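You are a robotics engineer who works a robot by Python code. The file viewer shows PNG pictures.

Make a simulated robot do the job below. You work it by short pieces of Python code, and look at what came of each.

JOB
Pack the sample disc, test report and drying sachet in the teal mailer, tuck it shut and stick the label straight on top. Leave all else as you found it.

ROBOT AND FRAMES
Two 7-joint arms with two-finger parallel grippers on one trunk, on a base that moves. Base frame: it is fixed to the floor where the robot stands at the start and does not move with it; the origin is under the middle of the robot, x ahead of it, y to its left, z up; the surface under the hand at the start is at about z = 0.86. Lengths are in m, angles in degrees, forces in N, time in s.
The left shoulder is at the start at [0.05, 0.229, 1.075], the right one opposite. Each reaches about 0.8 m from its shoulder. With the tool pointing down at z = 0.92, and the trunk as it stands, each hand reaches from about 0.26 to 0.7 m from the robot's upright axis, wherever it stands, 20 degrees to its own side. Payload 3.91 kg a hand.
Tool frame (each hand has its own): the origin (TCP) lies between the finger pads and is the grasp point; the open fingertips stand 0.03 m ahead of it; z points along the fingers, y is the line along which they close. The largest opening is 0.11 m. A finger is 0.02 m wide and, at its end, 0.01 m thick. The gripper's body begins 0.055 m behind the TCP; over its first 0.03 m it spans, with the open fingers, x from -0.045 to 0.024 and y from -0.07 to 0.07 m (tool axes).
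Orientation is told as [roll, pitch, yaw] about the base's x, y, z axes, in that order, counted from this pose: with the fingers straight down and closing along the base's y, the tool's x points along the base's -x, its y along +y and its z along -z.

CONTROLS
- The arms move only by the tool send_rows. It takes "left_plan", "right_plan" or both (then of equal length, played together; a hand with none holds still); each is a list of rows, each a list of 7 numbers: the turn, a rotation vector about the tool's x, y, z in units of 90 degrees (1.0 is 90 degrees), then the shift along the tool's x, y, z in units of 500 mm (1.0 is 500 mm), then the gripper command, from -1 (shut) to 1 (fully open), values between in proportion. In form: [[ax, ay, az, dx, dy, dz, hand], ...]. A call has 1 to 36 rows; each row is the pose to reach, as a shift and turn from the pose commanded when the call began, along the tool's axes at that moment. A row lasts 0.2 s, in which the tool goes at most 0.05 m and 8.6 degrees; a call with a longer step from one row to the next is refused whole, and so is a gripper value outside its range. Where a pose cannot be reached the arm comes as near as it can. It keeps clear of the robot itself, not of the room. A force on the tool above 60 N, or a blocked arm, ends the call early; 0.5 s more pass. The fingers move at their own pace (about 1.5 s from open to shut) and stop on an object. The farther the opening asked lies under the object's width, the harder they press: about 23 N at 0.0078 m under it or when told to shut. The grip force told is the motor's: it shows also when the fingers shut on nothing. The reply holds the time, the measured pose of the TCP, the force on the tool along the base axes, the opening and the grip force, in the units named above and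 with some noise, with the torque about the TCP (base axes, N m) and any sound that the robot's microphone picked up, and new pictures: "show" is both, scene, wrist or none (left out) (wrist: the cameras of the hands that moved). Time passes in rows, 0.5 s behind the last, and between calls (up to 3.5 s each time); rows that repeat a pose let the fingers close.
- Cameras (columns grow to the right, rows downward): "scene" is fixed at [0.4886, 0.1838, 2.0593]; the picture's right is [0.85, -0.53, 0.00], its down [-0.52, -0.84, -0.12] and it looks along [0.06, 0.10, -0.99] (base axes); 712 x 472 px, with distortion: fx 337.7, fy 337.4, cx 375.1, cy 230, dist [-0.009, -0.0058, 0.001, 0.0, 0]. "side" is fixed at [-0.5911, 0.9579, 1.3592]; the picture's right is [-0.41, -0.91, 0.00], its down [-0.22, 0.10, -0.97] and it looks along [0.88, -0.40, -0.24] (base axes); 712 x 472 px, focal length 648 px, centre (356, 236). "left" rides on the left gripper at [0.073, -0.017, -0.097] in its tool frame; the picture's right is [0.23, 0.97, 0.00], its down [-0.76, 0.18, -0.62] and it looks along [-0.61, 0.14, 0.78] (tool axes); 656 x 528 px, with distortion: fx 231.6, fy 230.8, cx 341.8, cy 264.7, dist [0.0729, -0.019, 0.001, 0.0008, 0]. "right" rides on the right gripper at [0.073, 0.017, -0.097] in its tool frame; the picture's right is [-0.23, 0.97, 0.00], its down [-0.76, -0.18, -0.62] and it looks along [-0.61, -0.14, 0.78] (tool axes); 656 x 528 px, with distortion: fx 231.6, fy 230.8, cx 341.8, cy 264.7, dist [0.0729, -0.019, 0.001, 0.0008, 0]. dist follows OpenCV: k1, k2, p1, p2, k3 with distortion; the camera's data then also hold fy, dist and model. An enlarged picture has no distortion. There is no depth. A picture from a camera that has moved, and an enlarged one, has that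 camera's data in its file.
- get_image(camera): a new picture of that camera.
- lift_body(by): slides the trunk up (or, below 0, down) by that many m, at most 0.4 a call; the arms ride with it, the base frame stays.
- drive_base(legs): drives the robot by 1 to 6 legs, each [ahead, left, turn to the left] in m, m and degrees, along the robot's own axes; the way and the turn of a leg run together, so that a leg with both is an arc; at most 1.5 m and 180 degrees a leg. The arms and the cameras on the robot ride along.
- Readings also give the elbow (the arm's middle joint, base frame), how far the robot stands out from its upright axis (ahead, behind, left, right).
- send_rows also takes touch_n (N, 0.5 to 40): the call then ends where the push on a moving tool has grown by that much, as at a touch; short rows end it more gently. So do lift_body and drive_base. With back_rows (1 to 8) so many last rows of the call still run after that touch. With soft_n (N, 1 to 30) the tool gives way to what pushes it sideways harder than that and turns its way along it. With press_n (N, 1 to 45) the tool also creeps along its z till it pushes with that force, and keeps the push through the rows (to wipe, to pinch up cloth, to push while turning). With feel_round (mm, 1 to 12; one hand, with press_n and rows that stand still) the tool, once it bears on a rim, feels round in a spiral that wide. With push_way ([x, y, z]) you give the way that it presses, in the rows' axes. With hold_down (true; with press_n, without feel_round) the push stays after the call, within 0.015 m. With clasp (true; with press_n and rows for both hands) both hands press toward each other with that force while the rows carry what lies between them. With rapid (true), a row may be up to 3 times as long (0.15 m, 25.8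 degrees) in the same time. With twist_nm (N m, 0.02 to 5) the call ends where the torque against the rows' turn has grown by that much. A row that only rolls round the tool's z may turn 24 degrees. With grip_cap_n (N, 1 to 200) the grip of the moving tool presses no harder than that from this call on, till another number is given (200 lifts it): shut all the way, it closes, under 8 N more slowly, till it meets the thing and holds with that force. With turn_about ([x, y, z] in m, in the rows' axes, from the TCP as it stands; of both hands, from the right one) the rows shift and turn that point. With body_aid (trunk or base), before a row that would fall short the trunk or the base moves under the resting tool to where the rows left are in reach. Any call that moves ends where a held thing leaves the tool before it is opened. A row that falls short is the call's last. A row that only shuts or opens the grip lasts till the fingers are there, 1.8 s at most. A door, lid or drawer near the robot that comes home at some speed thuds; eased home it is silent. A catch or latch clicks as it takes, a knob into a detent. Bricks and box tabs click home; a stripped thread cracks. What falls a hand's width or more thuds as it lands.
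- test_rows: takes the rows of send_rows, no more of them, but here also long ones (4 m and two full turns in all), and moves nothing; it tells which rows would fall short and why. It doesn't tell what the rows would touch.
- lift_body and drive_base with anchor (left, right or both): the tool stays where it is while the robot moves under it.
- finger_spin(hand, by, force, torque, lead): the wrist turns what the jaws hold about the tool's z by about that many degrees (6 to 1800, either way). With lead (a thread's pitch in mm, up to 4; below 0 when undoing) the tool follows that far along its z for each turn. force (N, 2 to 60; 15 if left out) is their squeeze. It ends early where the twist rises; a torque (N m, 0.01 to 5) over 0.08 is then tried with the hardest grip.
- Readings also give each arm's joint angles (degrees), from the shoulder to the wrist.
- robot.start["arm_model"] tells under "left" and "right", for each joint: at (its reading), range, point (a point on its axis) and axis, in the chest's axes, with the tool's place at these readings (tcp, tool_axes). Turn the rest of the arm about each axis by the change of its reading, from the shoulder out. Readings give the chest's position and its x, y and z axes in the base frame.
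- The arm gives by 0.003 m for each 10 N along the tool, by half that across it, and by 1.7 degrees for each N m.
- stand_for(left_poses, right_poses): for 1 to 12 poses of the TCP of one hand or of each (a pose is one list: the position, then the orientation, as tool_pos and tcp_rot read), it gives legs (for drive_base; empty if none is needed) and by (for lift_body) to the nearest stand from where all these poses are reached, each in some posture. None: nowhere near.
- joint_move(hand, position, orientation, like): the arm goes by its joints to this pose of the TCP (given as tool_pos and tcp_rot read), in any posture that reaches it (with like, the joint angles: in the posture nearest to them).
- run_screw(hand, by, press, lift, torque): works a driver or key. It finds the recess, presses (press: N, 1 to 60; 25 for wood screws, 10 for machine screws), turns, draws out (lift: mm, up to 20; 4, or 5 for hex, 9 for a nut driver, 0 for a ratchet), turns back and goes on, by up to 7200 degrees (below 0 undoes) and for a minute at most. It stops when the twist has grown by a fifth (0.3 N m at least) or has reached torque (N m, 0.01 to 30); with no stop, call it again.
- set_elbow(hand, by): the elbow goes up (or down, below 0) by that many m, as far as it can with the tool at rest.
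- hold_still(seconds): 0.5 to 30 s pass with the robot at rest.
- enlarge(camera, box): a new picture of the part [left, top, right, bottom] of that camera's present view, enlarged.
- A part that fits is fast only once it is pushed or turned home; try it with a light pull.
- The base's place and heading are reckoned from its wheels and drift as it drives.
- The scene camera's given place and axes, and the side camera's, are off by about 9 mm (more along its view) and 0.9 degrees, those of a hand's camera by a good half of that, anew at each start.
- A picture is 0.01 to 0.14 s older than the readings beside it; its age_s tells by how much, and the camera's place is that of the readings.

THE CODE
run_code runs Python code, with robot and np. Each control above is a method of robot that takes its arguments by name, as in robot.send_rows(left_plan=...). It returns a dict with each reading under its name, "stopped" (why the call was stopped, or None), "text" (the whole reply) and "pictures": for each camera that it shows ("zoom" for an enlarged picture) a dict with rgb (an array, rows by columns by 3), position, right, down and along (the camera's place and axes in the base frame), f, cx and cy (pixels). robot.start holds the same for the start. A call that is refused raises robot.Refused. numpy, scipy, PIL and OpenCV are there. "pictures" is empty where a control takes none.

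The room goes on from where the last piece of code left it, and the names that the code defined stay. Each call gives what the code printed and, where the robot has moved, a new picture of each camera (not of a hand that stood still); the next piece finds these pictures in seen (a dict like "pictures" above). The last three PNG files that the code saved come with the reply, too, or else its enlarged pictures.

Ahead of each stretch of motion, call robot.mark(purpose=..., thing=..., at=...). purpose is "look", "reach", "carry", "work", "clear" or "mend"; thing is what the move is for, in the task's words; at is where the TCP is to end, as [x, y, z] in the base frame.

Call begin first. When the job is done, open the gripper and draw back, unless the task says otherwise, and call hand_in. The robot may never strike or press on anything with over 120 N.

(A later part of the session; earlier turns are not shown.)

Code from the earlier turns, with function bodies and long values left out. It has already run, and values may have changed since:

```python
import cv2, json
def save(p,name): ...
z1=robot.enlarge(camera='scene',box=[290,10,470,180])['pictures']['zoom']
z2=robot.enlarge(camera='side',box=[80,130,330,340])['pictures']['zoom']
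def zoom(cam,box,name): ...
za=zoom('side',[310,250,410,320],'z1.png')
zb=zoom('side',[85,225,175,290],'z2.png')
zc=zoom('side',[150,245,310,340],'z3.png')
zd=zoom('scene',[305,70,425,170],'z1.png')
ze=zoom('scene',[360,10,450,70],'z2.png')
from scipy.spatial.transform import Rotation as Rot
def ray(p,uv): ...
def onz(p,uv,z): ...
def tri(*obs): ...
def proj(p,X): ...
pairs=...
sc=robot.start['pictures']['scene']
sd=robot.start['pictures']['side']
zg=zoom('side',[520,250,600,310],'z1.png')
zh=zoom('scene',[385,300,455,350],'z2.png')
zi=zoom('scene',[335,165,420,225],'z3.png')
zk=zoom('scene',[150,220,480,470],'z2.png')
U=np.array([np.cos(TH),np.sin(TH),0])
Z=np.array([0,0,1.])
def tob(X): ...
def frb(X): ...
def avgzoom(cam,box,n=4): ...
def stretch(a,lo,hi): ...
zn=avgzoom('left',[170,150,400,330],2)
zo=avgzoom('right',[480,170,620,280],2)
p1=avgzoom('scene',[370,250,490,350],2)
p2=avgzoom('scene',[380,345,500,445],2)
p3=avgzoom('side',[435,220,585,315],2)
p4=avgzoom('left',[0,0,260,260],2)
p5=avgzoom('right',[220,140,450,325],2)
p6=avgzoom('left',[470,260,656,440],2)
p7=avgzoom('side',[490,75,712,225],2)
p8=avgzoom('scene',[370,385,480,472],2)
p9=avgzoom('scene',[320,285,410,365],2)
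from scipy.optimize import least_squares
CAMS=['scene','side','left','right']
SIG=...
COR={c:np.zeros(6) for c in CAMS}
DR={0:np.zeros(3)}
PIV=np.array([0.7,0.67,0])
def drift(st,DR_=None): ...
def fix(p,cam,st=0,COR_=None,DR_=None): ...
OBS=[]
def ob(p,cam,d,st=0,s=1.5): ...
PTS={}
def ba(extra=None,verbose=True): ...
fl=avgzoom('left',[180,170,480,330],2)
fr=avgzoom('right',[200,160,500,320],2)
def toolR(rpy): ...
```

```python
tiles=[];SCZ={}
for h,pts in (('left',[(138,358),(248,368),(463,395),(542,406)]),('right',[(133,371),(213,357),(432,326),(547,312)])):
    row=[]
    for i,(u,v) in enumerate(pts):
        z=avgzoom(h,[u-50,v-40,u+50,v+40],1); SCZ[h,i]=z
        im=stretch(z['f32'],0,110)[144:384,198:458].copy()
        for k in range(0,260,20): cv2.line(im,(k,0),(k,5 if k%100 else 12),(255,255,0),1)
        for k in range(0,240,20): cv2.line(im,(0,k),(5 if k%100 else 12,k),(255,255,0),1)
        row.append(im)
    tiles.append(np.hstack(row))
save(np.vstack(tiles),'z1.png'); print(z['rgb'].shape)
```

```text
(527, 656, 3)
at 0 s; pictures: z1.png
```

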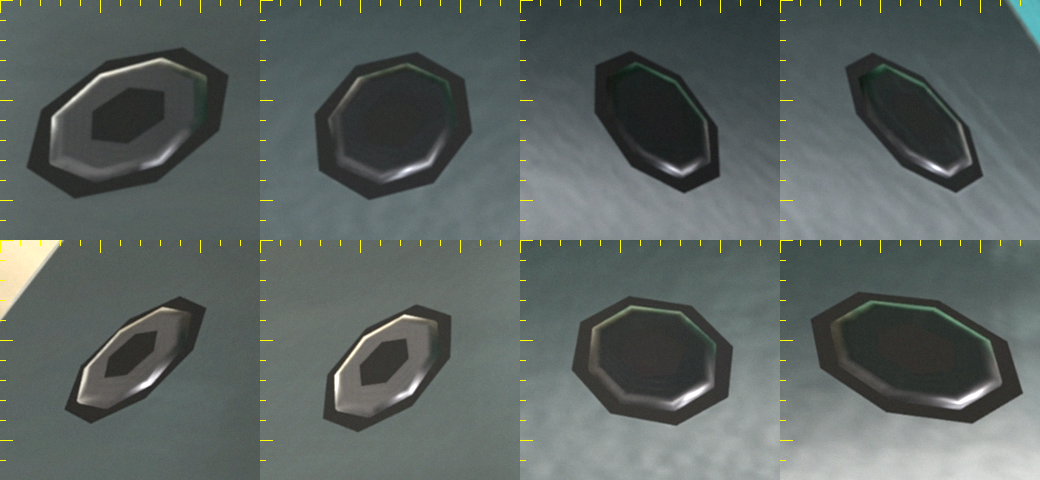

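```python
AM=robot.start['arm_model']
def orth(R):
    u,s,vt=np.linalg.svd(R); return u@vt
MOUNT={}
for h in('left','right'):
    p=robot.start['pictures'][h]; Rc=np.stack([p['right'],p['down'],p['along']],1)
    Rt=orth(np.array(AM[h]['tool_axes']).T); Pt=np.array(AM[h]['tcp'])+[0,0,1.075]
    MOUNT[h]=(orth(Rt.T@Rc),Rt.T@(p['position']-Pt)); print(h,MOUNT[h])
def toolpose(p,h):
    Rc=orth(np.stack([p['right'],p['down'],p['along']],1)); Rt=Rc@MOUNT[h][0].T
    return np.array(p['position'])-Rt@MOUNT[h][1],Rt
OBS[:]=[o for o in OBS if not(o[0]=='BRt' and o[2]=='left') and not(o[0]=='Ktop' and o[2]=='side')]
SCUV={('left',0):(130.8,120),('left',1):(133.7,125),('left',2):(136.9,120.5),('left',3):(133.4,121.1),('right',0):(137,117.4),('right',1):(128.1,125.7),('right',2):(132,116),('right',3):(131.7,113.5)}
TIPUV={'left':(fl,[(141,168),(142,231),(558,256),(529,306)]),'right':(fr,[(104,245),(134,297),(524,151),(524,221)])}
G=np.array([0.0095,0.055,0.028,0.02,0.025,0.05,-0.062])
def gripres(C,g):
    r=[]
    for h in('left','right'):
        p,uv=TIPUV[h]; P,R=toolpose(p,h)
        T=np.array([[x,y,g[2]] for y in(-g[1],g[1]) for x in(g[0],-g[0])])@R.T+P
        r.append(((proj(fix(p,h,0,C),T)-np.array(uv))/2).ravel())
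        for i,y in enumerate((-g[5],-g[4],g[4],g[5])):
            r.append((proj(fix(SCZ[h,i],h,0,C),R@np.array([g[3],y,g[6]])+P)[0]-np.array(SCUV[h,i])-[198,144])/3)
    r.append([(g[1]-0.055)/0.0007,(g[2]-0.029)/0.003])
    return np.concatenate(r)
def ba(extra=None,verbose=True):
    global G
    names=sorted({o[0] for o in OBS if sum(q[0]==o[0] for q in OBS)>1})
    obs=[o for o in OBS if o[0] in names]
    sts=sorted({o[3] for o in obs}-{0})
    for s in sts: DR.setdefault(s,np.zeros(3))
    X0=[tri(*[(fix(o[1],o[2],o[3]),o[4]) for o in obs if o[0]==n])[0] for n in names]
    groups={}
    for o in obs: groups.setdefault(id(o[1]),[]).append(o)
    def unpack(x):
        C={c:x[6*i:6*i+6] for i,c in enumerate(CAMS)}; D={0:np.zeros(3)}
        for i,s in enumerate(sts): D[s]=x[31+3*i:34+3*i]
        P=dict(zip(names,x[31+3*len(sts):].reshape(-1,3))); return C,D,P,x[24:31]
    def res(x):
        C,D,P,g_=unpack(x); r=[gripres(C,g_)]
        for g in groups.values():
            q=fix(g[0][1],g[0][2],g[0][3],C,D)
            uv=proj(q,np.array([P[o[0]] for o in g]))
            r+=[(uv[i]-o[4])/o[5] for i,o in enumerate(g)]
        for c in CAMS: r+=[C[c][:3]/SIG[c][0],C[c][3:]/np.array(SIG[c][1])]
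        for s in sts: r.append(D[s]/np.array([0.02,0.02,0.02]))
        if extra: r.append(np.array(extra(C,D,P)))
        return np.concatenate(r)
    x0=np.concatenate([COR[c] for c in CAMS]+[G]+[DR[s] for s in sts]+X0)
    S=least_squares(res,x0,loss='soft_l1',x_scale=0.01,max_nfev=60)
    C,D,P,G=unpack(S.x); COR.update(C); DR.update(D); PTS.update(P)
    if verbose:
        for c in CAMS: print(c,np.degrees(C[c][:3]),C[c][3:])
        print('drift',D,'cost',S.cost,'G',G); print('grip',gripres(C,G).round(1))
        for o in obs:
            e=proj(fix(o[1],o[2],o[3]),P[o[0]])[0]-o[4]
            if np.linalg.norm(e)>1.5*o[5]: print('  resid',o[0],o[2],o[3],e)
ba()
for k,v in PTS.items(): print(k,v,tob(v))
for uv in [(266,143),(431,267),(353,379),(187,252)]: print('sachet',onz(fix(zh,'scene'),uv,0.872))
print('yellow',onz(fix(p1,'scene'),(234,178),0.97),np.linalg.norm(onz(fix(p1,'scene'),(135,178),0.97)-onz(fix(p1,'scene'),(332,178),0.97)))
print(tri((fix(p1,'scene'),(236,178)),(fix(p3,'side'),(335,120))), tri((fix(p1,'scene'),(234,178)),(fix(p3,'side'),(335,152))))
```

```text
left (array([[ 0.2258, -0.7618, -0.6072],
       [ 0.9742,  0.1769,  0.1403],
       [ 0.0005, -0.6232,  0.7821]]), array([ 0.0732, -0.0169, -0.0966]))
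right (array([[-0.2275, -0.7609, -0.6077],
       [ 0.9738, -0.1786, -0.1408],
       [-0.0014, -0.6238,  0.7816]]), array([ 0.0732,  0.0183, -0.0974]))
scene [-0.2762  0.5378 -0.7757] [-0.0012  0.0032 -0.0023]
side [-0.4515  0.2031 -0.1576] [-0.0041 -0.0001  0.0008]
left [-0.0128 -0.1728 -0.212 ] [ 0.0007 -0.0042  0.0033]
right [ 0.2156 -0.2243  0.3196] [-0.0005  0.0049  0.0056]
drift {0: array([0., 0., 0.])} cost 11.821256092470946 G [ 0.0092  0.0553  0.027   0.0233  0.0248  0.0451 -0.0662]
grip [-0.4  0.4 -0.1  0.5 -0.5 -0.3 -0.5 -0.   0.1  0.1  0.  -0.4  0.2  0.1 -0.   0.2 -0.3 -0.1 -0.3  0.6 -0.1 -0.2 -0.5 -1.5 -0.1 -0.1  0.2 -0.2  0.   0.4  0.
  0.1  0.5 -0.7]
BLt [0.8234 0.7692 0.9372] [0.6227 0.939  0.9372]
BRt [0.77   0.5262 0.9363] [0.6271 0.6903 0.9363]
FLt [0.6315 0.8132 0.9371] [0.4259 0.9374 0.9371]
FRb [0.5764 0.5709 0.8626] [0.4284 0.689  0.8626]
FRt [0.5772 0.5702 0.9366] [0.4294 0.6885 0.9366]
Ktop [ 0.4878 -0.0499  0.8747] [0.4861 0.0645 0.8747]
Ltop [0.6637 0.1063 0.9296] [0.621  0.2572 0.9296]
blkA [ 0.4899 -0.2053  0.94  ] [ 0.5242 -0.0862  0.94  ]
blkB [ 0.5562 -0.2203  0.9414] [ 0.5921 -0.0854  0.9414]
blkC [ 0.4888 -0.2048  0.8714] [ 0.523  -0.0859  0.8714]
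blkD [ 0.4735 -0.2761  0.9404] [ 0.5245 -0.1588  0.9404]
disc [0.6292 0.3974 0.9079] [0.5199 0.5324 0.9079]
gbush [ 0.3925 -0.2705  0.9101] [ 0.4445 -0.1722  0.9101]
labBL [1.0638 0.8823 0.9366] [0.8304 1.1048 0.9366]
labBR [1.0484 0.8074 0.9368] [0.8328 1.0284 0.9368]
labFL [0.9517 0.9044 0.9359] [0.7162 1.1004 0.9359]
labFR [0.9369 0.8295 0.9358] [0.7192 1.024  0.9358]
lowA [ 0.4517 -0.3701  0.896 ] [ 0.5251 -0.2554  0.896 ]
lowB [ 0.5191 -0.3853  0.8964] [ 0.5942 -0.2545  0.8964]
plate [ 0.3869 -0.1822  0.8697] [ 0.4186 -0.0876  0.8697]
scr1 [0.5094 0.1387 0.8763] [0.4633 0.253  0.8763]
scr2 [0.4867 0.0412 0.8772] [0.4639 0.1528 0.8772]
wLt [0.8378 0.8193 1.1009] [0.6251 0.9911 1.1009]
wRc [0.7597 0.4763 1.0218] [0.6287 0.6394 1.0218]
wRt [0.7601 0.4762 1.1025] [0.6291 0.6394 1.1025]
ybush [ 0.405  -0.2137  0.91  ] [ 0.4435 -0.114   0.91  ]
sachet [ 0.5213 -0.0211  0.872 ]
sachet [ 0.5493 -0.0895  0.872 ]
sachet [ 0.5042 -0.1081  0.872 ]
sachet [ 0.4765 -0.039   0.872 ]
yellow [0.5469 0.0788 0.97  ] 0.1329221417644396
(array([0.5474, 0.0789, 0.9801]), [0.0002, 0.0002]) (array([0.5471, 0.0781, 0.9645]), [0.0003, 0.0003])
at 0 s; pictures: none, as the robot has not moved
```

```python
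def _rod(a,t):
    K=np.array([[0,-a[2],a[1]],[a[2],0,-a[0]],[-a[1],a[0],0]]); return np.eye(3)+np.sin(t)*K+(1-np.cos(t))*K@K
MOD={h:dict(at=np.array(AM[h]['at']),rng=np.array(AM[h]['range']),pt=np.array(AM[h]['point']),ax=np.array([np.array(a)/np.linalg.norm(a) for a in AM[h]['axis']]),tcp=np.array(AM[h]['tcp']),R=orth(np.array(AM[h]['tool_axes']).T)) for h in AM}
def fk(h,q):
    m=MOD[h];R=np.eye(3);t=np.zeros(3);pts=[];axs=[]
    for i in range(7):
        pts.append(R@m['pt'][i]+t);axs.append(R@m['ax'][i])
        Ri=_rod(m['ax'][i],np.radians(q[i]-m['at'][i])); t=t+R@(m['pt'][i]-Ri@m['pt'][i]); R=R@Ri
    return R@m['tcp']+t,R@m['R'],np.array(pts),np.array(axs)
for h in MOD:
    P,R,pts,axs=fk(h,np.zeros(7)); print(h,P,'\n',R.round(3),'\n',pts,'\n',axs.round(3))
def rpy(R): return Rot.from_matrix(R@np.diag([-1.,1,-1])).as_euler('xyz',degrees=True)
def endstand(legs,x=0,y=0,t=0):
    for a,l,d in legs:
        c,s=np.cos(np.radians(t)),np.sin(np.radians(t)); x+=c*a-s*l;y+=s*a+c*l;t+=d
    return tob([x,y,0])[:2],t+13.4
for u in(0.75,0.8,0.85,0.9,0.95):
  for v in (0.7,0.83):
    X=frb([u,v,0.9]); r=robot.stand_for(left_poses=[[*X,0,0,-9]]); print(u,v,r.get('legs'),r.get('by'),endstand(r['legs']) if r.get('legs') else r['text'])
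```

```text
left [ 0.0499  0.2291 -0.8   ] 
 [[-1.  0. -0.]
 [ 0.  1.  0.]
 [ 0.  0. -1.]] 
 [[ 0.05    0.1646  0.    ]
 [ 0.05    0.229   0.    ]
 [ 0.05    0.229  -0.093 ]
 [ 0.07    0.229  -0.31  ]
 [ 0.05    0.229  -0.406 ]
 [ 0.0499  0.2291 -0.6099]
 [ 0.0499  0.2291 -0.6649]] 
 [[ 0. -1.  0.]
 [ 1.  0.  0.]
 [-0. -0.  1.]
 [-0. -1. -0.]
 [ 0. -0.  1.]
 [-0. -1. -0.]
 [ 0. -0.  1.]]
right [ 0.0499 -0.2289 -0.8   ] 
 [[-1. -0.  0.]
 [-0.  1.  0.]
 [-0.  0. -1.]] 
 [[ 0.05   -0.1646  0.    ]
 [ 0.05   -0.229   0.    ]
 [ 0.05   -0.229  -0.093 ]
 [ 0.07   -0.229  -0.31  ]
 [ 0.0499 -0.229  -0.4061]
 [ 0.05   -0.229  -0.61  ]
 [ 0.0499 -0.229  -0.665 ]] 
 [[ 0. -1.  0.]
 [-1.  0. -0.]
 [ 0.  0. -1.]
 [-0. -1. -0.]
 [ 0.  0. -1.]
 [ 0. -1. -0.]
 [ 0.  0. -1.]]
0.75 0.7 [[0.3, 0.3, 0.0], [0.0, 0.0, -15.0]] 0.0 (array([0.2223, 0.3614]), -1.5999999999999996)
0.75 0.83 [[0.3, 0.45, 0.0], [0.0, 0.0, -30.0]] 0.0 (array([0.1875, 0.5073]), -16.6)
0.8 0.7 [[0.3, 0.45, 0.0], [0.0, 0.0, -30.0]] 0.0 (array([0.1875, 0.5073]), -16.6)
0.8 0.83 [[0.3, 0.45, 0.0], [0.0, 0.0, -30.0]] 0.0 (array([0.1875, 0.5073]), -16.6)
0.85 0.7 [[0.3, 0.45, 0.0], [0.0, 0.0, -90.0]] -0.1 (array([0.1875, 0.5073]), -76.6)
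0.85 0.83 [[0.3, 0.6, 0.0], [0.0, 0.0, -90.0]] 0.0 (array([0.1528, 0.6532]), -76.6)
0.9 0.7 [[0.3, 0.6, 0.0], [0.0, 0.0, -90.0]] 0.0 (array([0.1528, 0.6532]), -76.6)
0.9 0.83 [[0.3, 0.6, 0.0], [0.0, 0.0, -90.0]] 0.0 (array([0.1528, 0.6532]), -76.6)
0.95 0.7 [[0.3, 0.45, 0.0], [0.0, 0.0, -90.0]] -0.1 (array([0.1875, 0.5073]), -76.6)
0.95 0.83 None None legs: None
by: None
at 0 s; pictures: scene, side
```

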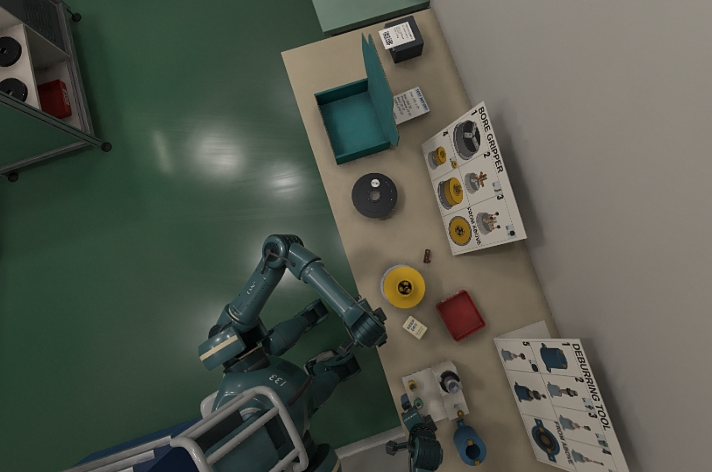

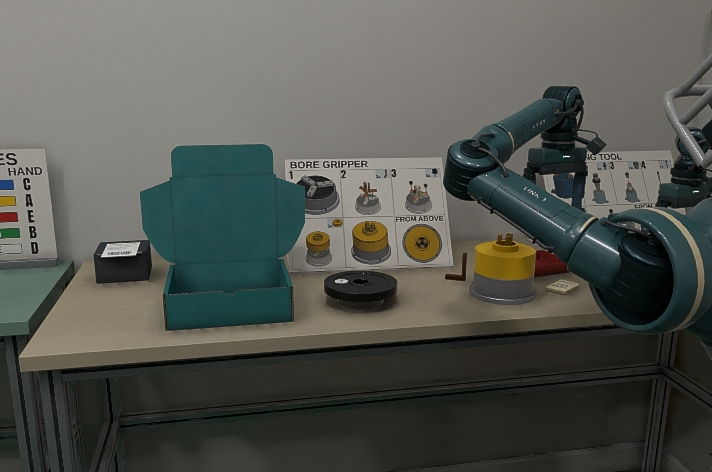

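```python
q1=avgzoom('scene',[20,240,400,472],2); save(stretch(q1['f32'],0,150),'z1.png')
q2=avgzoom('side',[0,240,330,472],2); save(stretch(q2['f32'],0,130),'z2.png')
S=fix(sc,'scene');D_=fix(sd,'side')
for uv in [(281,52),(320,182),(358,305),(402,430)]: print('edge',tob(onz(S,uv,0.862)))
print('edge',tob(onz(fix(z1,'scene'),(81,120),0.862)),tob(onz(fix(z1,'scene'),(193,474),0.862)),tob(onz(fix(p2,'scene'),(55,5),0.862)))
print('green',tob(onz(fix(z1,'scene'),(199,62),0.87)),tob(onz(fix(z1,'scene'),(176,0),0.87)))
def onu(p,uv,u):
    o,d=ray(p,uv); return o+d*(u-o@U)/(d@U)
for uv in[(50,400),(62,400),(72,400),(200,362),(200,370)]: print('leg',tob(onu(D_,uv,0.39)))
for z in(0.3,0.4,0.5): print('knee',onz(fix(zk,'scene'),(362,170),z),onz(fix(zk,'scene'),(420,270),z))
print('blue',[tob(onz(S,uv,z)) for uv in[(65,470),(205,415)] for z in (0,0.8)])
print('chest',onz(fix(zk,'scene'),(345,290),1.05),onz(fix(zk,'scene'),(345,290),0.85))
```

```text
edge [0.3532 1.1829 0.862 ]
edge [0.3492 0.6484 0.862 ]
edge [0.3491 0.1876 0.862 ]
edge [ 0.3659 -0.2506  0.862 ]
edge [0.3522 1.1803 0.862 ] [0.3553 0.6549 0.862 ] [0.3675 0.0359 0.862 ]
green [0.5314 1.2086 0.87  ] [0.5278 1.3076 0.87  ]
leg [0.39   1.1504 0.7546]
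leg [0.39   1.1296 0.7525]
leg [0.39   1.1121 0.7507]
leg [0.39   0.8739 0.8078]
leg [0.39   0.8749 0.791 ]
knee [0.143  0.1484 0.3   ] [ 0.1442 -0.1587  0.3   ]
knee [0.1624 0.1503 0.4   ] [ 0.1636 -0.1394  0.4   ]
knee [0.1819 0.1522 0.5   ] [ 0.183 -0.12   0.5  ]
blue [array([-1.5918, -0.2635,  0.    ]), array([-0.8069, -0.049 ,  0.8   ]), array([-0.7378, -0.2111,  0.    ]), array([-0.2844, -0.017 ,  0.8   ])]
chest [0.1769 0.0205 1.05  ] [ 0.1158 -0.0114  0.85  ]
at 0 s; pictures: z1.png, z2.png
```

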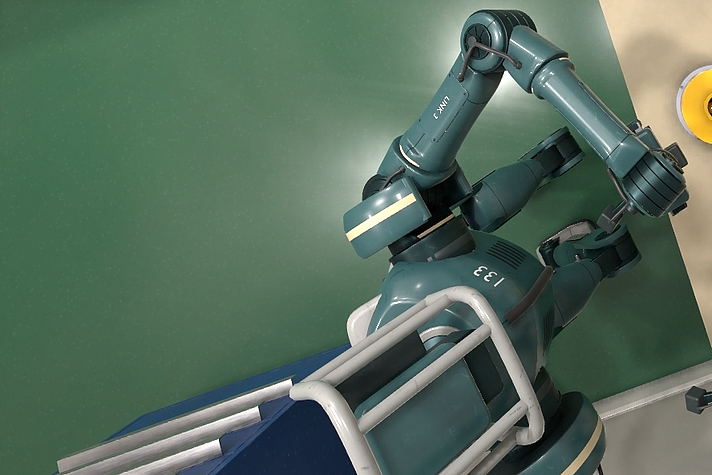

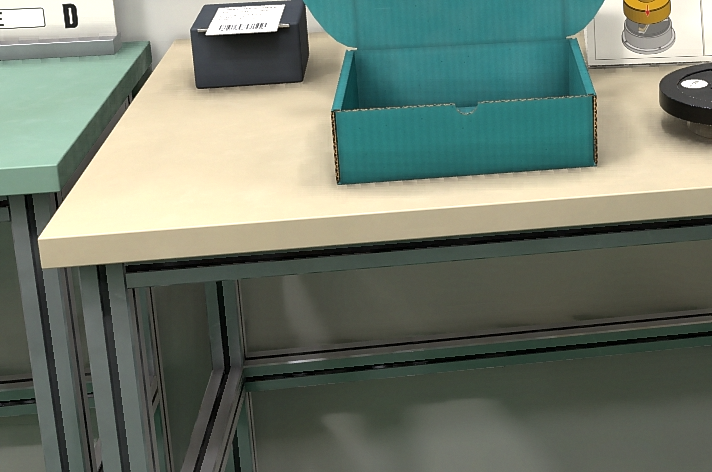

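```python
from scipy.interpolate import PchipInterpolator, CubicSpline
from scipy.spatial.transform import RotationSpline
TZ=0.862
LAST=robot.start
CMD={h:[np.array(AM[h]['tcp'])+[0,0,1.075],toolR([0,0,0]),0.11] for h in('left','right')}
def ang(Ra,Rb): return np.degrees(Rot.from_matrix(Ra.T@Rb).magnitude())
def curve(h,wps,start=None):
    W=[start or CMD[h]]+[list(w) for w in wps]
    for i in range(1,len(W)):
        W[i]=[W[i][k] if W[i][k] is not None else W[i-1][k] for k in range(3)]
    d=[max(np.linalg.norm(np.array(b[0])-a[0])/0.05,ang(a[1],b[1])/8.6,1e-3) for a,b in zip(W,W[1:])]
    s=np.r_[0,np.cumsum(d)];L=s[-1];s=s/L
    fp=PchipInterpolator(s,np.array([tob(w[0]) for w in W])); fw=PchipInterpolator(s,[w[2] for w in W])
    R0=W[len(W)//2][1]; fr_=PchipInterpolator(s,np.array([Rot.from_matrix(R0.T@w[1]).as_rotvec() for w in W]))
    return (lambda t:(frb(fp(t)),R0@Rot.from_rotvec(fr_(t)).as_matrix(),float(fw(t)))),L
def ease(n,a=3):
    v=np.minimum(1,np.minimum(np.arange(n)+0.7,n-np.arange(n)-0.5)/a); return np.cumsum(v)/v.sum()
def path(left=None,right=None,speed=0.8,nmin=2):
    F={h:curve(h,w) for h,w in(('left',left),('right',right)) if w}
    n=max(nmin,int(max(L for f,L in F.values())/speed))
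    while True:
        out={h:[f(t) for t in ease(n)] for h,(f,L) in F.items()}
        m=max(max(np.linalg.norm(b[0]-a[0])/0.05,ang(a[1],b[1])/8.6) for h in out for a,b in zip([CMD[h]]+out[h],out[h]))
        if m<=speed: return out
        n+=1
def rows(h,poses):
    P0,R0,_=CMD[h]
    return [[*map(float,Rot.from_matrix(R0.T@R).as_rotvec()/(np.pi/2)),*map(float,R0.T@(P-P0)/0.5),float(np.clip(w/0.055-1,-1,1))] for P,R,w in poses]
def status(r,hs=('left','right')):
    print('t',r['time'],'stopped:',r['stopped'],'| base',r['robot x, y, heading'],'chest',r['chest position'])
    for h in hs: print(h,'uvz',tob(r[h+'_tool_pos']),'err',np.array(r[h+'_tool_pos'])-CMD[h][0],'rot',r[h+'_tcp_rot'],'F',r[h+'_wrist_force'],'T',r[h+'_wrist_torque'],'w',r[h+'_width'],'g',r[h+'_grip_force'],'\n   q',r[h+'_joint angles'],'elbow',tob(r[h+'_elbow']))
    for l in r['text'].split('\n'):
        if not l.startswith(('left_','right_','time','chest','robot x','stands','trunk')): print('  >',l)
def go(pl,**kw):
    global LAST
    r=robot.send_rows(**{h+'_plan':rows(h,p) for h,p in pl.items()},**kw); LAST=r
    for h,p in pl.items():
        CMD[h]=list(p[-1]) if not r['stopped'] else [np.array(r[h+'_tool_pos']),toolR(r[h+'_tcp_rot']),p[-1][2]]
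    status(r,pl.keys()); return r
def test(pl): print(robot.test_rows(**{h+'_plan':rows(h,p) for h,p in pl.items()})['text'])
def Rb(yaw=0,pitch=0,roll=0):
    # yaw from the bench's u; pitch>0 tips the fingers ahead
    return Rot.from_euler('ZYX',[yaw-13.4,-pitch,roll],degrees=True).as_matrix()@np.diag([-1.,1,-1])
# obstacle points in bench axes
def cyl(c,r,z0,z1):
    a=np.linspace(0,2*np.pi,48,endpoint=False)
    return np.array([[c[0]+rr*np.cos(t),c[1]+rr*np.sin(t),z] for t in a for rr,z in [(r,z) for z in np.linspace(z0,z1,6)]+[(r*k,z1) for k in(0.3,0.65)]])
def boxp(lo,hi,st=0.012):
    g=np.stack(np.meshgrid(*[np.linspace(a,b,max(2,int((b-a)/st)+1)) for a,b in zip(lo,hi)],indexing='ij'),-1).reshape(-1,3)
    return g[np.any(np.isclose(g,lo)|np.isclose(g,hi),1)]
OB={'yellow':np.vstack([cyl(tob([0.547,0.0785,0]),0.067,TZ,0.966),cyl(tob([0.547,0.0785,0]),0.078,TZ,0.876),cyl(tob([0.547,0.0785,0]),0.03,0.96,1.005)]),
 'white':np.vstack([boxp([0.523,-0.16,TZ],[0.593,-0.085,0.942]),cyl([0.558,-0.122],0.035,0.94,0.97),cyl([0.558,-0.122],0.022,0.94,1.05),boxp([0.425,-0.25,TZ],[0.462,-0.095,0.912])]),
 'tray':boxp([0.585,-0.0,TZ],[0.74,0.14,0.9]),'L':boxp([0.605,0.245,TZ],[0.635,0.3,0.932]),
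 'disp':boxp([0.745,1.005,TZ],[0.855,1.125,0.936]),
 'poster':np.array([[0.71+0.03*a+0.15*b,0.255+0.41*a,0.87+0.26*b] for a in np.linspace(0,1,25) for b in np.linspace(0,1,20)])}
def sdbox(X,lo,hi):
    lo=np.array(lo);hi=np.array(hi);q=np.abs(X-(lo+hi)/2)-(hi-lo)/2
    return np.linalg.norm(np.maximum(q,0),axis=1)+np.minimum(q.max(1),0)
def sdseg(X,a,b,r):
    a=np.array(a);d=np.array(b)-a;t=np.clip((X-a)@d/max(d@d,1e-12),0,1); return np.linalg.norm(X-a-t[:,None]*d,axis=1)-r
def handparts(h,w):
    a=w/2;pt={'body':([-0.024,-0.07,-0.1],[0.024,0.07,-0.055]),'bump':([-0.045,-0.026,-0.1],[0,0.026,-0.06]),'flange':([-0.04,-0.04,-0.15],[0.04,0.04,-0.1])}
    for s,n in((1,'+'),(-1,'-')):
        for nm,t,z0,z1,x in(('tip',0.011,0,0.03,0.01),('mid',0.019,-0.035,0,0.011),('root',0.026,-0.06,-0.035,0.013)):
            y=sorted([s*a,s*(a+t)]); pt[nm+n]=([-x,y[0],z0],[x,y[1],z1])
    return pt
def handdist(h,pose,X):
    P,R,w=pose;T=(X-P)@R
    d={k:sdbox(T,*v).min() for k,v in handparts(h,w).items()}
    c=[0.083,-0.02 if h=='left' else 0.02,-0.11]; d['cam']=sdseg(T,c,c,0.024).min(); d['wrist']=sdseg(T,[0,0,-0.17],[0,0,-0.19],0.048).min()
    k=min(d,key=d.get); return d[k],k
def clear(pl,names=None,off=np.zeros(3)):
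    for h,ps in pl.items():
        out=[]
        for n in names or OB:
            X=frb(OB[n]+off); ds=[handdist(h,p,X) for p in ps]; i=int(np.argmin([d[0] for d in ds]))
            if ds[i][0]<0.08: out.append(f'{n}: {ds[i][0]*1000:.0f}mm {ds[i][1]} row{i}')
        print(h,len(ps),'rows;','; '.join(out))
SACH=np.array([0.513,-0.0644,TZ])
Rs=Rb(22+13.4,14)
Pg=SACH+[0,0,0.0035]-0.029*Rs[:,2]
pl=path(right=[(np.array([0.41,-0.14,1.0]),Rb(25,8),0.1),(Pg-0.055*Rs[:,2],Rs,0.092)],left=[(np.array([0.43,0.15,1.08]),Rb(13.4),0.083)])
clear(pl);test(pl);clear({'right':[(Pg,Rs,0.092)]})
```

```text
left 9 rows; 
right 9 rows; yellow: 42mm tip+ row8; white: 53mm tip- row4; tray: 46mm tip- row8
right hand would fall short: row 7, 8, 9 (row 7: joint 1, 2 at its end (1 is at the shoulder); short by 0.024 m and 2.0 degrees; another posture of the arm reaches the last pose; with body_aid the robot looks for a place from which the rows are in reach)
right 1 rows; yellow: 20mm tip+ row0; white: 58mm body row0; tray: 30mm tip- row0
at 0 s; pictures: scene, side
```

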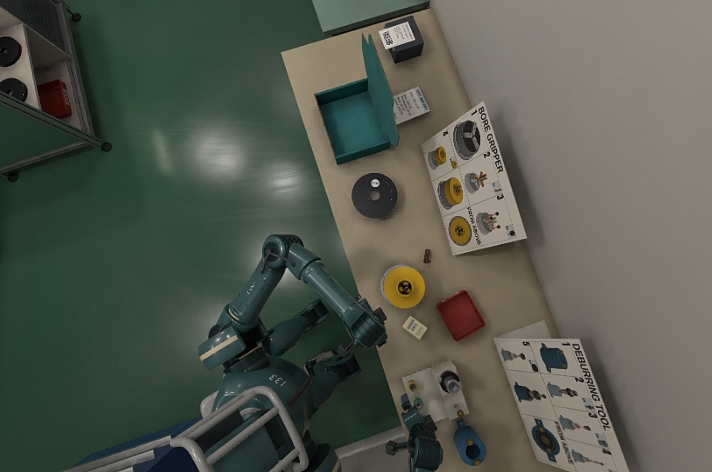

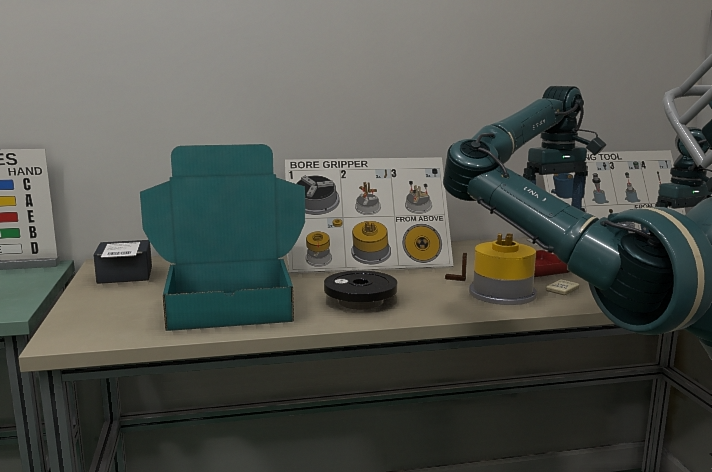

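```python
def ik(h,P,R,q0,it=60,elbow=None):
    q=np.array(q0,float);m=MOD[h]
    for k in range(it):
        p,r,pts,ax=fk(h,q)
        e=np.r_[P-p,0.3*Rot.from_matrix(R@r.T).as_rotvec()]
        J=np.vstack([np.cross(ax,p-pts).T,0.3*ax.T])
        dq=J.T@np.linalg.solve(J@J.T+1e-5*np.eye(6),e)
        de=0
        if elbow is not None:
            n=np.linalg.svd(J)[2][-1]; s0=swivel(h,q); g=(swivel(h,q+0.1*n)-s0)/0.1
            de=(elbow-s0+180)%360-180
            if abs(g)>0.02: dq=dq+n*np.clip(np.radians(de/g),-0.2,0.2)
        dq*=min(1,0.3/max(np.abs(dq).max(),1e-9)); q=q+np.degrees(dq)
        if np.linalg.norm(e)<1e-5 and abs(de)<0.1: break
    return q,np.linalg.norm(e)
def swivel(h,q):
    # 0: elbow level and outward, +90: up
    _,_,pts,_=fk(h,q);S_,E,W=pts[1],pts[3],pts[5];a=(W-S_)/np.linalg.norm(W-S_)
    o=np.cross(Z,a);o/=np.linalg.norm(o);up=np.cross(a,o)
    if h=='right': o=-o
    return np.degrees(np.arctan2((E-S_)@up,(E-S_)@o))
def margin(h,q): return np.minimum(q-MOD[h]['rng'][:,0],MOD[h]['rng'][:,1]-q).min()
CH=np.array([0,0,1.075])
Ph=Pg-0.075*Rs[:,2]
q0=MOD['right']['at']
for sw in(-30,-15,0,15,30):
    q,e=ik('right',Ph-CH,Rs,[90,25,-80,80,-80,80,-130],elbow=sw)
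    ps=[]
    for t in np.linspace(0,1,21):
        p,r,_,_=fk('right',q0+(q-q0)*t); ps.append((p+CH,r,0.11))
    print(sw,q.round(),e,margin('right',q)); print(np.array([p[0] for p in ps[::4]]).round(2).tolist()); clear({'right':ps})
# left hand to the sachet instead
for yaw in (22,-68):
    R_=Rb(yaw+13.4,14 if yaw==22 else 0)
    for sw in(-30,0): print('left',yaw,sw,ik('left',Pg-CH,R_,MOD['left']['at'],elbow=sw)[0].round())
print(swivel('left',MOD['left']['at']),swivel('right',q0))
```

```text
-30 [  74.   22.  -56.   99. -113.  110. -137.] 6.410109124192225e-07 5.427644758567723
[[0.37, -0.26, 1.02], [0.38, -0.38, 1.02], [0.38, -0.41, 0.96], [0.43, -0.34, 0.91], [0.48, -0.21, 0.91], [0.49, -0.07, 0.97]]
right 21 rows; yellow: 41mm tip+ row20; white: -16mm bump row16; tray: 53mm tip- row19
-15 [  85.   27.  -70.   99. -102.   99. -134.] 2.9655145149259144e-07 16.46071999293889
[[0.37, -0.26, 1.02], [0.38, -0.37, 1.02], [0.39, -0.4, 0.96], [0.43, -0.33, 0.92], [0.48, -0.2, 0.93], [0.49, -0.07, 0.97]]
right 21 rows; yellow: 41mm tip+ row20; white: -14mm flange row16; tray: 54mm tip- row19
0 [  98.   29.  -86.   99.  -92.   87. -132.] 3.8533572389395913e-07 27.92264850521056
[[0.37, -0.26, 1.02], [0.38, -0.37, 1.02], [0.39, -0.39, 0.97], [0.44, -0.3, 0.93], [0.48, -0.17, 0.94], [0.49, -0.07, 0.97]]
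right 21 rows; yellow: 41mm tip+ row20; white: -15mm bump row15; tray: 54mm tip- row19
15 [ 111.   29. -102.   99.  -83.   76. -133.] 1.8213686185980209e-07 39.26035540423007
[[0.37, -0.26, 1.02], [0.38, -0.37, 1.02], [0.4, -0.37, 0.97], [0.45, -0.27, 0.94], [0.47, -0.14, 0.95], [0.49, -0.07, 0.97]]
right 21 rows; yellow: 41mm tip+ row20; white: -10mm body row15; tray: 56mm tip- row19
30 [ 122.   25. -118.   99.  -72.   64. -135.] 5.459670429888462e-07 29.307599093675563
[[0.37, -0.26, 1.02], [0.38, -0.36, 1.02], [0.41, -0.35, 0.97], [0.45, -0.22, 0.95], [0.46, -0.1, 0.95], [0.49, -0.07, 0.97]]
right 21 rows; yellow: 41mm tip+ row20; white: -4mm flange row15; tray: 56mm tip- row20
left 22 -30 [  74.   -6.  -66.   71. -129.  107.  -93.]
left 22 0 [  90.   -2.  -90.   71. -104.   92.  -85.]
left -68 -30 [  76.   -6.  -65.   62. -116.  106. -187.]
left -68 0 [  91.   -3.  -90.   62.  -90.   91. -184.]
1.1689116020321646 29.81312491696912
at 0 s; pictures: none, as the robot has not moved
```

```python
BOX=dict(u0=0.4277,u1=0.625,v0=0.689,v1=0.938,zt=0.9365)
def lidpts(uh=0.626,vc=0.815,zt=0.9365):
    L=[[uh,vc+a,zt+s] for a in np.linspace(-0.111,0.111,21) for s in np.linspace(0,0.26,25)]
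    for sg in(1,-1):
        for d in np.linspace(0,0.065,7):
            for s in np.linspace(0.085-0.085*np.sqrt(max(0,1-(d/0.065)**2)),0.192-0.028*d/0.065,14): L.append([uh,vc+sg*(0.111+d),zt+s])
    return np.array(L)
OB['lid']=lidpts()
OB['box']=np.vstack([boxp([0.4277,0.689,TZ],[0.625,0.698,0.9365]),boxp([0.4277,0.929,TZ],[0.625,0.938,0.9365]),boxp([0.4277,0.689,TZ],[0.431,0.938,0.9365]),boxp([0.622,0.689,TZ],[0.625,0.938,0.9365])])
def chest(st):
    u,v,hd,z=st; return frb([u,v,z]),Rot.from_euler('z',hd-13.4,degrees=True).as_matrix()
def ikw(h,pose,st,q0,sw=None):
    c,Rc=chest(st); return ik(h,Rc.T@(pose[0]-c),Rc.T@pose[1],q0,elbow=sw)
def armdist(h,q,st,X):
    c,Rc=chest(st);_,_,pts,_=fk(h,q);p=pts@Rc.T+c
    d={'sh':sdseg(X,p[1],p[1],0.085).min(),'upper':sdseg(X,p[1],p[3],0.048).min(),'elbow':sdseg(X,p[3],p[4],0.052).min(),'fore':sdseg(X,p[4],p[5],0.042).min()}
    k=min(d,key=d.get);return round(d[k]*1000),k
QN=[95,28,-85,90,-90,88,-100]
REP=np.array([0.745,0.831,0.895])
for h,sts in(('left',[(0.16,v,hd,1.075) for v in(0.95,1.05) for hd in(-50,-65)]),('right',[(0.16,v,hd,1.075) for v in(0.55,0.65,0.7) for hd in(50,65,80)])):
    for st in sts:
        o=[]
        for sw in(-15,0,20,40):
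            q,e=ikw(h,(frb(REP),Rb(4.7)),st,QN,sw)
            o.append((sw,round(margin(h,q)),armdist(h,q,st,frb(OB['lid']))[0],armdist(h,q,st,frb(OB['poster']))[0]))
        print(h,st,round(e,4),o)
clear({'right':[(frb(REP),Rb(4.7),0.11)]})
```

```text
left (0.16, 0.95, -50, 1.075) 0.0 [(-15, 13, 36, 154), (0, 24, 40, 154), (20, 15, 38, 154), (40, -10, 41, 154)]
left (0.16, 0.95, -65, 1.075) 0.0 [(-15, -20, 38, 154), (0, 24, 42, 154), (20, 37, 42, 154), (40, 25, 42, 154)]
left (0.16, 1.05, -50, 1.075) 0.0 [(-15, 15, 39, 154), (0, 24, 43, 154), (20, 29, 39, 154), (40, 5, 41, 154)]
left (0.16, 1.05, -65, 1.075) 0.0 [(-15, 13, 54, 153), (0, 24, 58, 153), (20, 5, 54, 154), (40, -20, 52, 154)]
right (0.16, 0.55, 50, 1.075) 0.0 [(-15, 16, 16, 73), (0, 24, 20, 85), (20, 33, 16, 105), (40, 11, 18, 122)]
right (0.16, 0.55, 65, 1.075) 0.0 [(-15, 14, 43, 49), (0, 24, 47, 64), (20, 20, 44, 93), (40, -7, 42, 118)]
right (0.16, 0.55, 80, 1.075) 0.0 [(-15, 13, 46, 42), (0, 24, 51, 60), (20, -35, 50, 92), (40, -45, 43, 121)]
right (0.16, 0.65, 50, 1.075) 0.0 [(-15, 14, 29, 59), (0, 24, 33, 75), (20, 25, 31, 102), (40, 0, 30, 125)]
right (0.16, 0.65, 65, 1.075) 0.0 [(-15, 13, 36, 48), (0, 24, 40, 66), (20, -10, 41, 99), (40, -30, 36, 125)]
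right (0.16, 0.65, 80, 1.075) 0.0 [(-15, 12, 20, 54), (0, 24, 24, 74), (20, 34, 28, 105), (40, 24, 28, 130)]
right (0.16, 0.7, 50, 1.075) 0.0 [(-15, 13, 25, 60), (0, 24, 29, 78), (20, 18, 30, 105), (40, -8, 26, 129)]
right (0.16, 0.7, 65, 1.075) 0.0 [(-15, 23, 28, 73), (0, 23, 28, 73), (20, 23, 28, 73), (40, 23, 28, 73)]
right (0.16, 0.7, 80, 1.075) 0.0 [(-15, 12, 11, 67), (0, 24, 16, 88), (20, 27, 23, 114), (40, 19, 14, 136)]
right 1 rows; lid: 11mm cam row0; box: 53mm cam row0
at 0 s; pictures: none, as the robot has not moved
```

```python
Ph=Pg-0.05*Rs[:,2]
pl=path(left=[(np.array([0.455,-0.045,1.04]),Rb(28,9),0.1),(Ph,Rs,0.092)])
clear(pl);test({'left':pl['left']+[(Pg,Rs,0.092)]})
def handpts(h,pose):
    P,R,w=pose;T=np.vstack([boxp(*v,st=0.015) for v in handparts(h,w).values()]+[boxp(np.array([0.083,-0.02 if h=='left' else 0.02,-0.11])-0.02,np.array([0.083,-0.02 if h=='left' else 0.02,-0.11])+0.02),boxp([-0.045,-0.045,-0.23],[0.045,0.045,-0.15],0.02)])
    return T@R.T+P
XR=handpts('right',CMD['right']); print([ (round(d*1000),k) for d,k in [handdist('left',p,XR) for p in pl['left']+[(Pg,Rs,0.092)]]])
```

```text
left 10 rows; yellow: 41mm tip+ row8; white: 67mm root- row9; tray: 43mm tip- row9
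every row is in reach
[(167, 'mid-'), (146, 'mid-'), (117, 'root-'), (93, 'root-'), (78, 'body'), (62, 'cam'), (36, 'cam'), (27, 'cam'), (27, 'cam'), (29, 'cam'), (47, 'cam')]
at 0 s; pictures: scene, side
```

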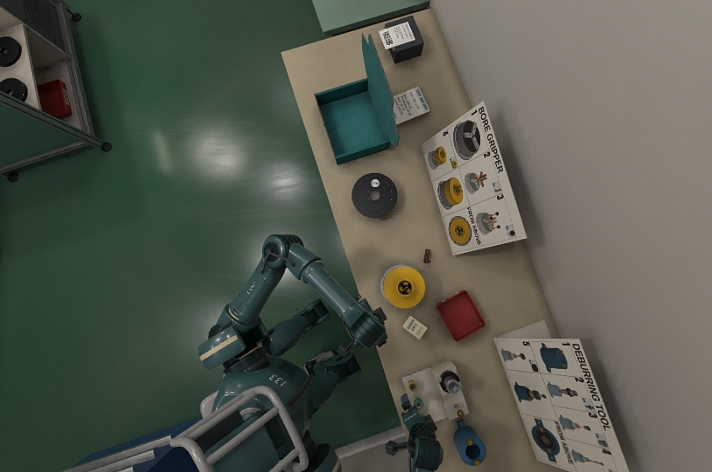

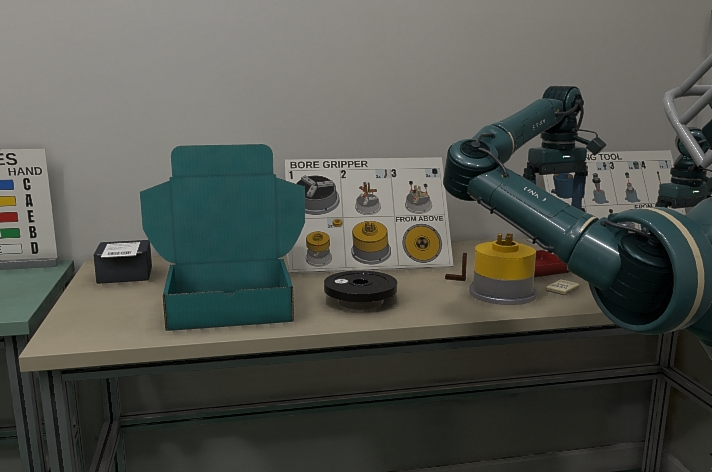

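```python
pl=path(left=[(np.array([0.468,-0.04,1.045]),Rb(26,8),0.1),(Pg-0.04*Rs[:,2],Rs,0.092)])
clear(pl)
robot.mark(purpose='reach',thing='drying sachet',at=list(map(float,Pg)))
r=go(pl)
a1=avgzoom('left',[190,60,490,300],2);save(a1,'z1.png')
print(toolpose(a1,'left')[0]-CMD['left'][0],ang(toolpose(a1,'left')[1],Rs),swivel('left',r['left_joint angles']))
```

```text
left 10 rows; yellow: 35mm tip+ row6; white: 64mm root- row9; tray: 38mm tip- row9
t 2.4 stopped: None | base [0.0048, 0.0026, -0.0] chest [0.0002, -0.0007, 1.0751]
left uvz [0.5001 0.0464 0.9321] err [-0.0003 -0.0001 -0.0004] rot [0.1, -13.9, 21.7] F [-0.6, 0.5, -1.2] T [-0.01, 0.0, -0.03] w 0.0921 g 0.1 
   q [104.2, -3.1, -101.3, 72.5, -86.7, 84.6, -83.6] elbow [0.2954 0.2702 1.1455]
  > left joints allow a turn about the tool's z of: [80.0, -260.0]
[-0.      0.0013 -0.0002] 0.08130733583191914 17.96420227014337
at 2 s; pictures: scene, left, side, z1.png
```

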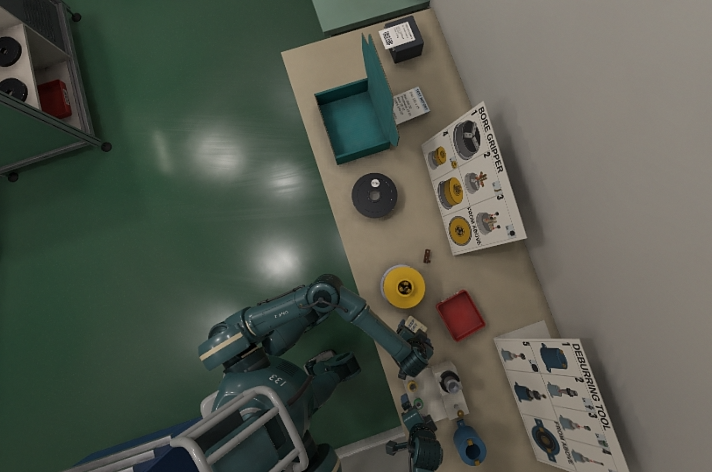

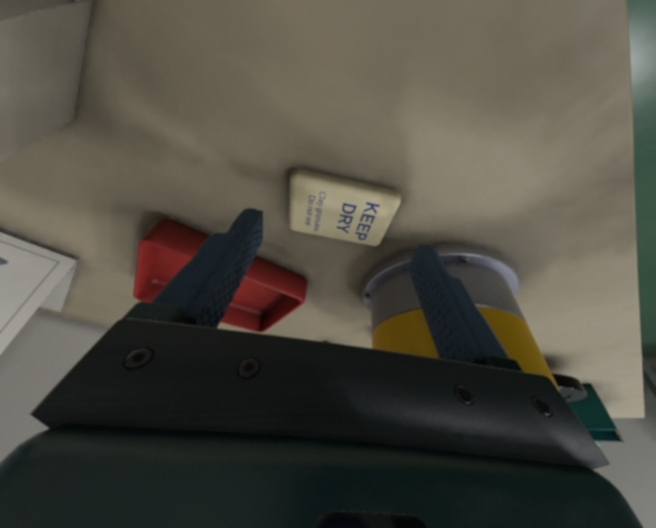

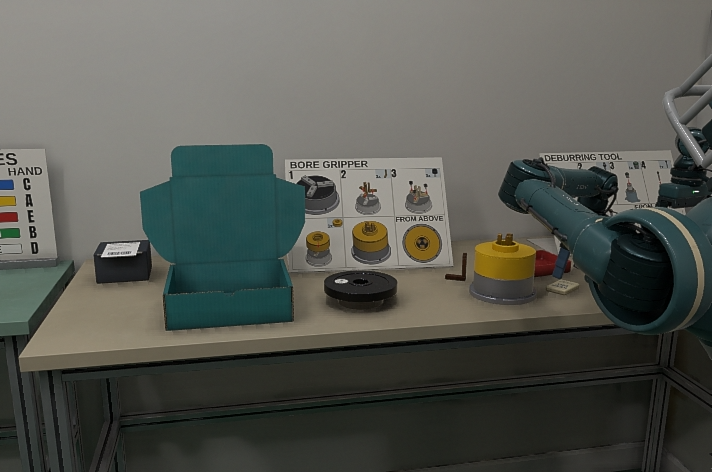

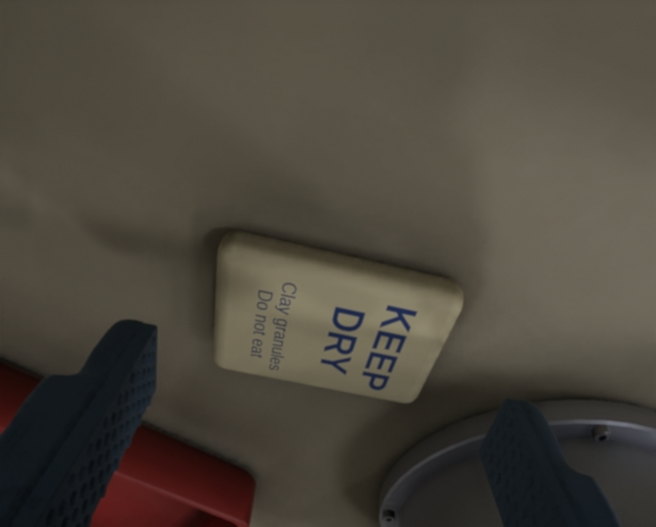

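```python
A=fix(a1,'left');print(proj(A,PTS['Ktop']),proj(A,PTS['scr2']))
ob(a1,'left',{'Ktop':(417,310),'scr2':(601,436)})
ba()
A=fix(a1,'left')
C=np.array([onz(A,uv,0.872) for uv in[(219,231),(468,282),(413,404),(214,365)]]);print(C,C.mean(0),PTS['Ktop'],PTS['FRb'])
print([ (toolpose(robot.get_image(camera='left')['pictures']['left'],'left')[0]-CMD['left'][0]) for i in range(3)])
```

```text
[[414.1618 312.9896]] [[602.9269 437.1263]]
scene [-0.2883  0.498  -0.7602] [-0.0008  0.0032 -0.0014]
side [-0.4911  0.2073 -0.1397] [-0.0041  0.0001  0.0011]
left [ 0.0885 -0.1447 -0.1924] [ 0.0006 -0.0044  0.0039]
right [ 0.3844 -0.2365  0.2766] [-0.0004  0.0048  0.0062]
drift {0: array([0., 0., 0.])} cost 12.957409399441595 G [ 0.0092  0.0554  0.0278  0.023   0.0248  0.0452 -0.0655]
grip [-0.3  0.3 -0.1  0.4 -0.5 -0.4 -0.5 -0.   0.   0.1  0.  -0.4  0.2  0.  -0.   0.1 -0.3 -0.  -0.3  0.7 -0.1 -0.  -0.6 -1.3 -0.2 -0.2  0.3 -0.3  0.1  0.4 -0.
  0.2  0.5 -0.4]
[[ 0.5003 -0.1087  0.872 ]
 [ 0.4716 -0.0439  0.872 ]
 [ 0.5198 -0.0219  0.872 ]
 [ 0.5473 -0.0889  0.872 ]] [ 0.5098 -0.0659  0.872 ] [ 0.4872 -0.0498  0.8736] [0.5761 0.571  0.8616]
[array([-0.    ,  0.0013, -0.0002]), array([-0.    ,  0.0013, -0.0002]), array([-0.    ,  0.0013, -0.0002])]
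at 2 s; pictures: none, as the robot has not moved
```

```python
Pg=np.array([0.511,-0.0655,0.8655])-0.029*Rs[:,2]
pl=path(left=[(Pg,Rs,0.09)],speed=0.3)
pl['left']+=[(Pg,Rs,0.058)]
r=go(pl,grip_cap_n=12)
if r['left_width']>0.062:
    robot.mark(purpose='carry',thing='drying sachet',at=[0.36,0.2,1.08])
    pl=path(left=[(Pg-0.06*Rs[:,2],Rs,None),(np.array([0.455,-0.03,1.055]),Rb(26,8),None),(np.array([0.36,0.2,1.08]),Rb(20,14),None)])
    clear(pl); r=go(pl); print(swivel('left',r['left_joint angles']))
```

```text
t 5.1 stopped: None | base [0.0048, 0.0026, -0.0] chest [0.0002, -0.0007, 1.075]
left uvz [0.508  0.0507 0.8948] err [ 0.0014 -0.0003  0.0012] rot [0.2, -13.9, 22.3] F [-0.2, -0.7, 0.1] T [-0.01, 0.0, 0.04] w 0.0702 g 9.9 
   q [100.4, -3.7, -103.9, 70.9, -89.3, 81.4, -83.4] elbow [0.3002 0.2661 1.1266]
  > left joints allow a turn about the tool's z of: [80.0, -250.0]
left 16 rows; yellow: 34mm body row0; white: 56mm body row0; tray: 43mm tip- row0
t 6.7 stopped: stopped in row 6 (left hand): the held thing left the tool; the commanded pose is now the measured one | base [0.0048, 0.0026, -0.0] chest [0.0004, -0.0009, 1.0747]
left uvz [0.4686 0.0611 1.0294] err [0. 0. 0.] rot [0.0, -9.7, 16.0] F [0.4, 0.1, 0.4] T [0.0, 0.06, -0.01] w 0.06 g 0.0 
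   q [112.8, 2.8, -93.5, 76.6, -77.0, 92.9, -90.9] elbow [0.2751 0.2961 1.1954]
  > left joints allow a turn about the tool's z of: [80.0, -290.0]
  > stopped in row 6 (left hand): the held thing left the tool; the commanded pose is now the measured one
16.07684739095723
at 7 s; pictures: scene, left, side
```

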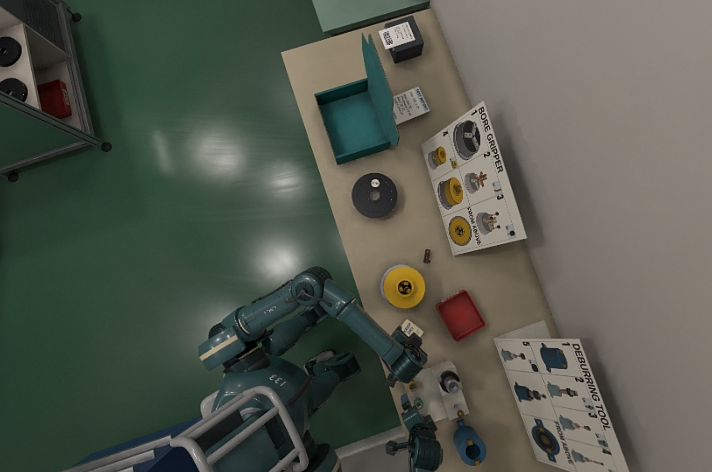

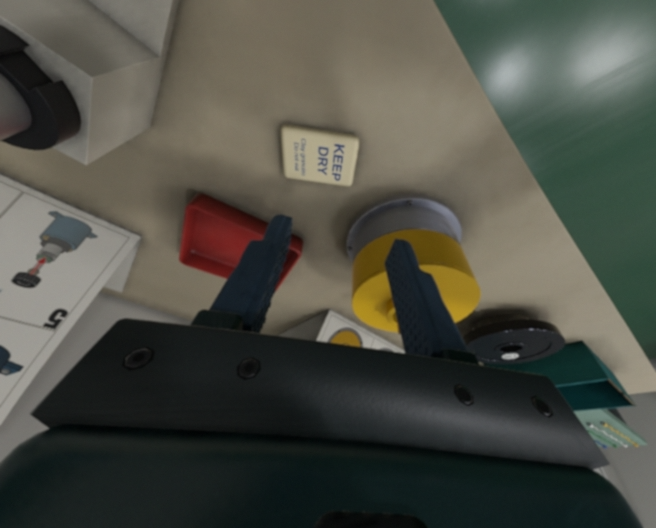

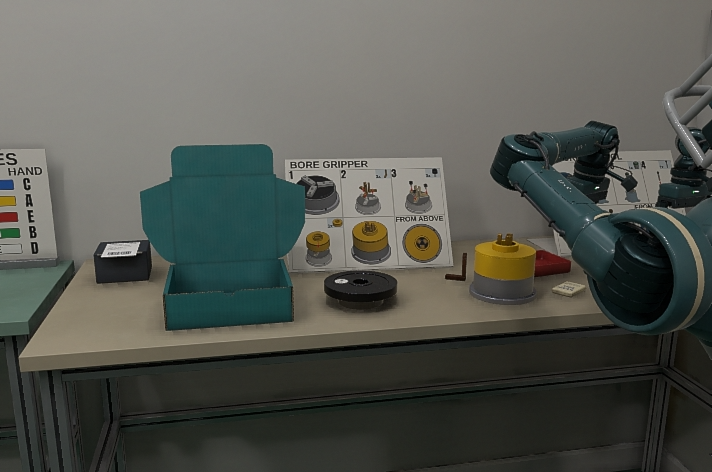

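```python
a2=avgzoom('left',[240,90,480,280],2);save(a2,'z1.png')
a3=avgzoom('left',[440,290,656,460],2);save(a3,'z2.png')
a4=avgzoom('side',[530,255,610,315],2);save(a4,'z3.png')
```

```text
at 7 s; pictures: z1.png, z2.png, z3.png
```

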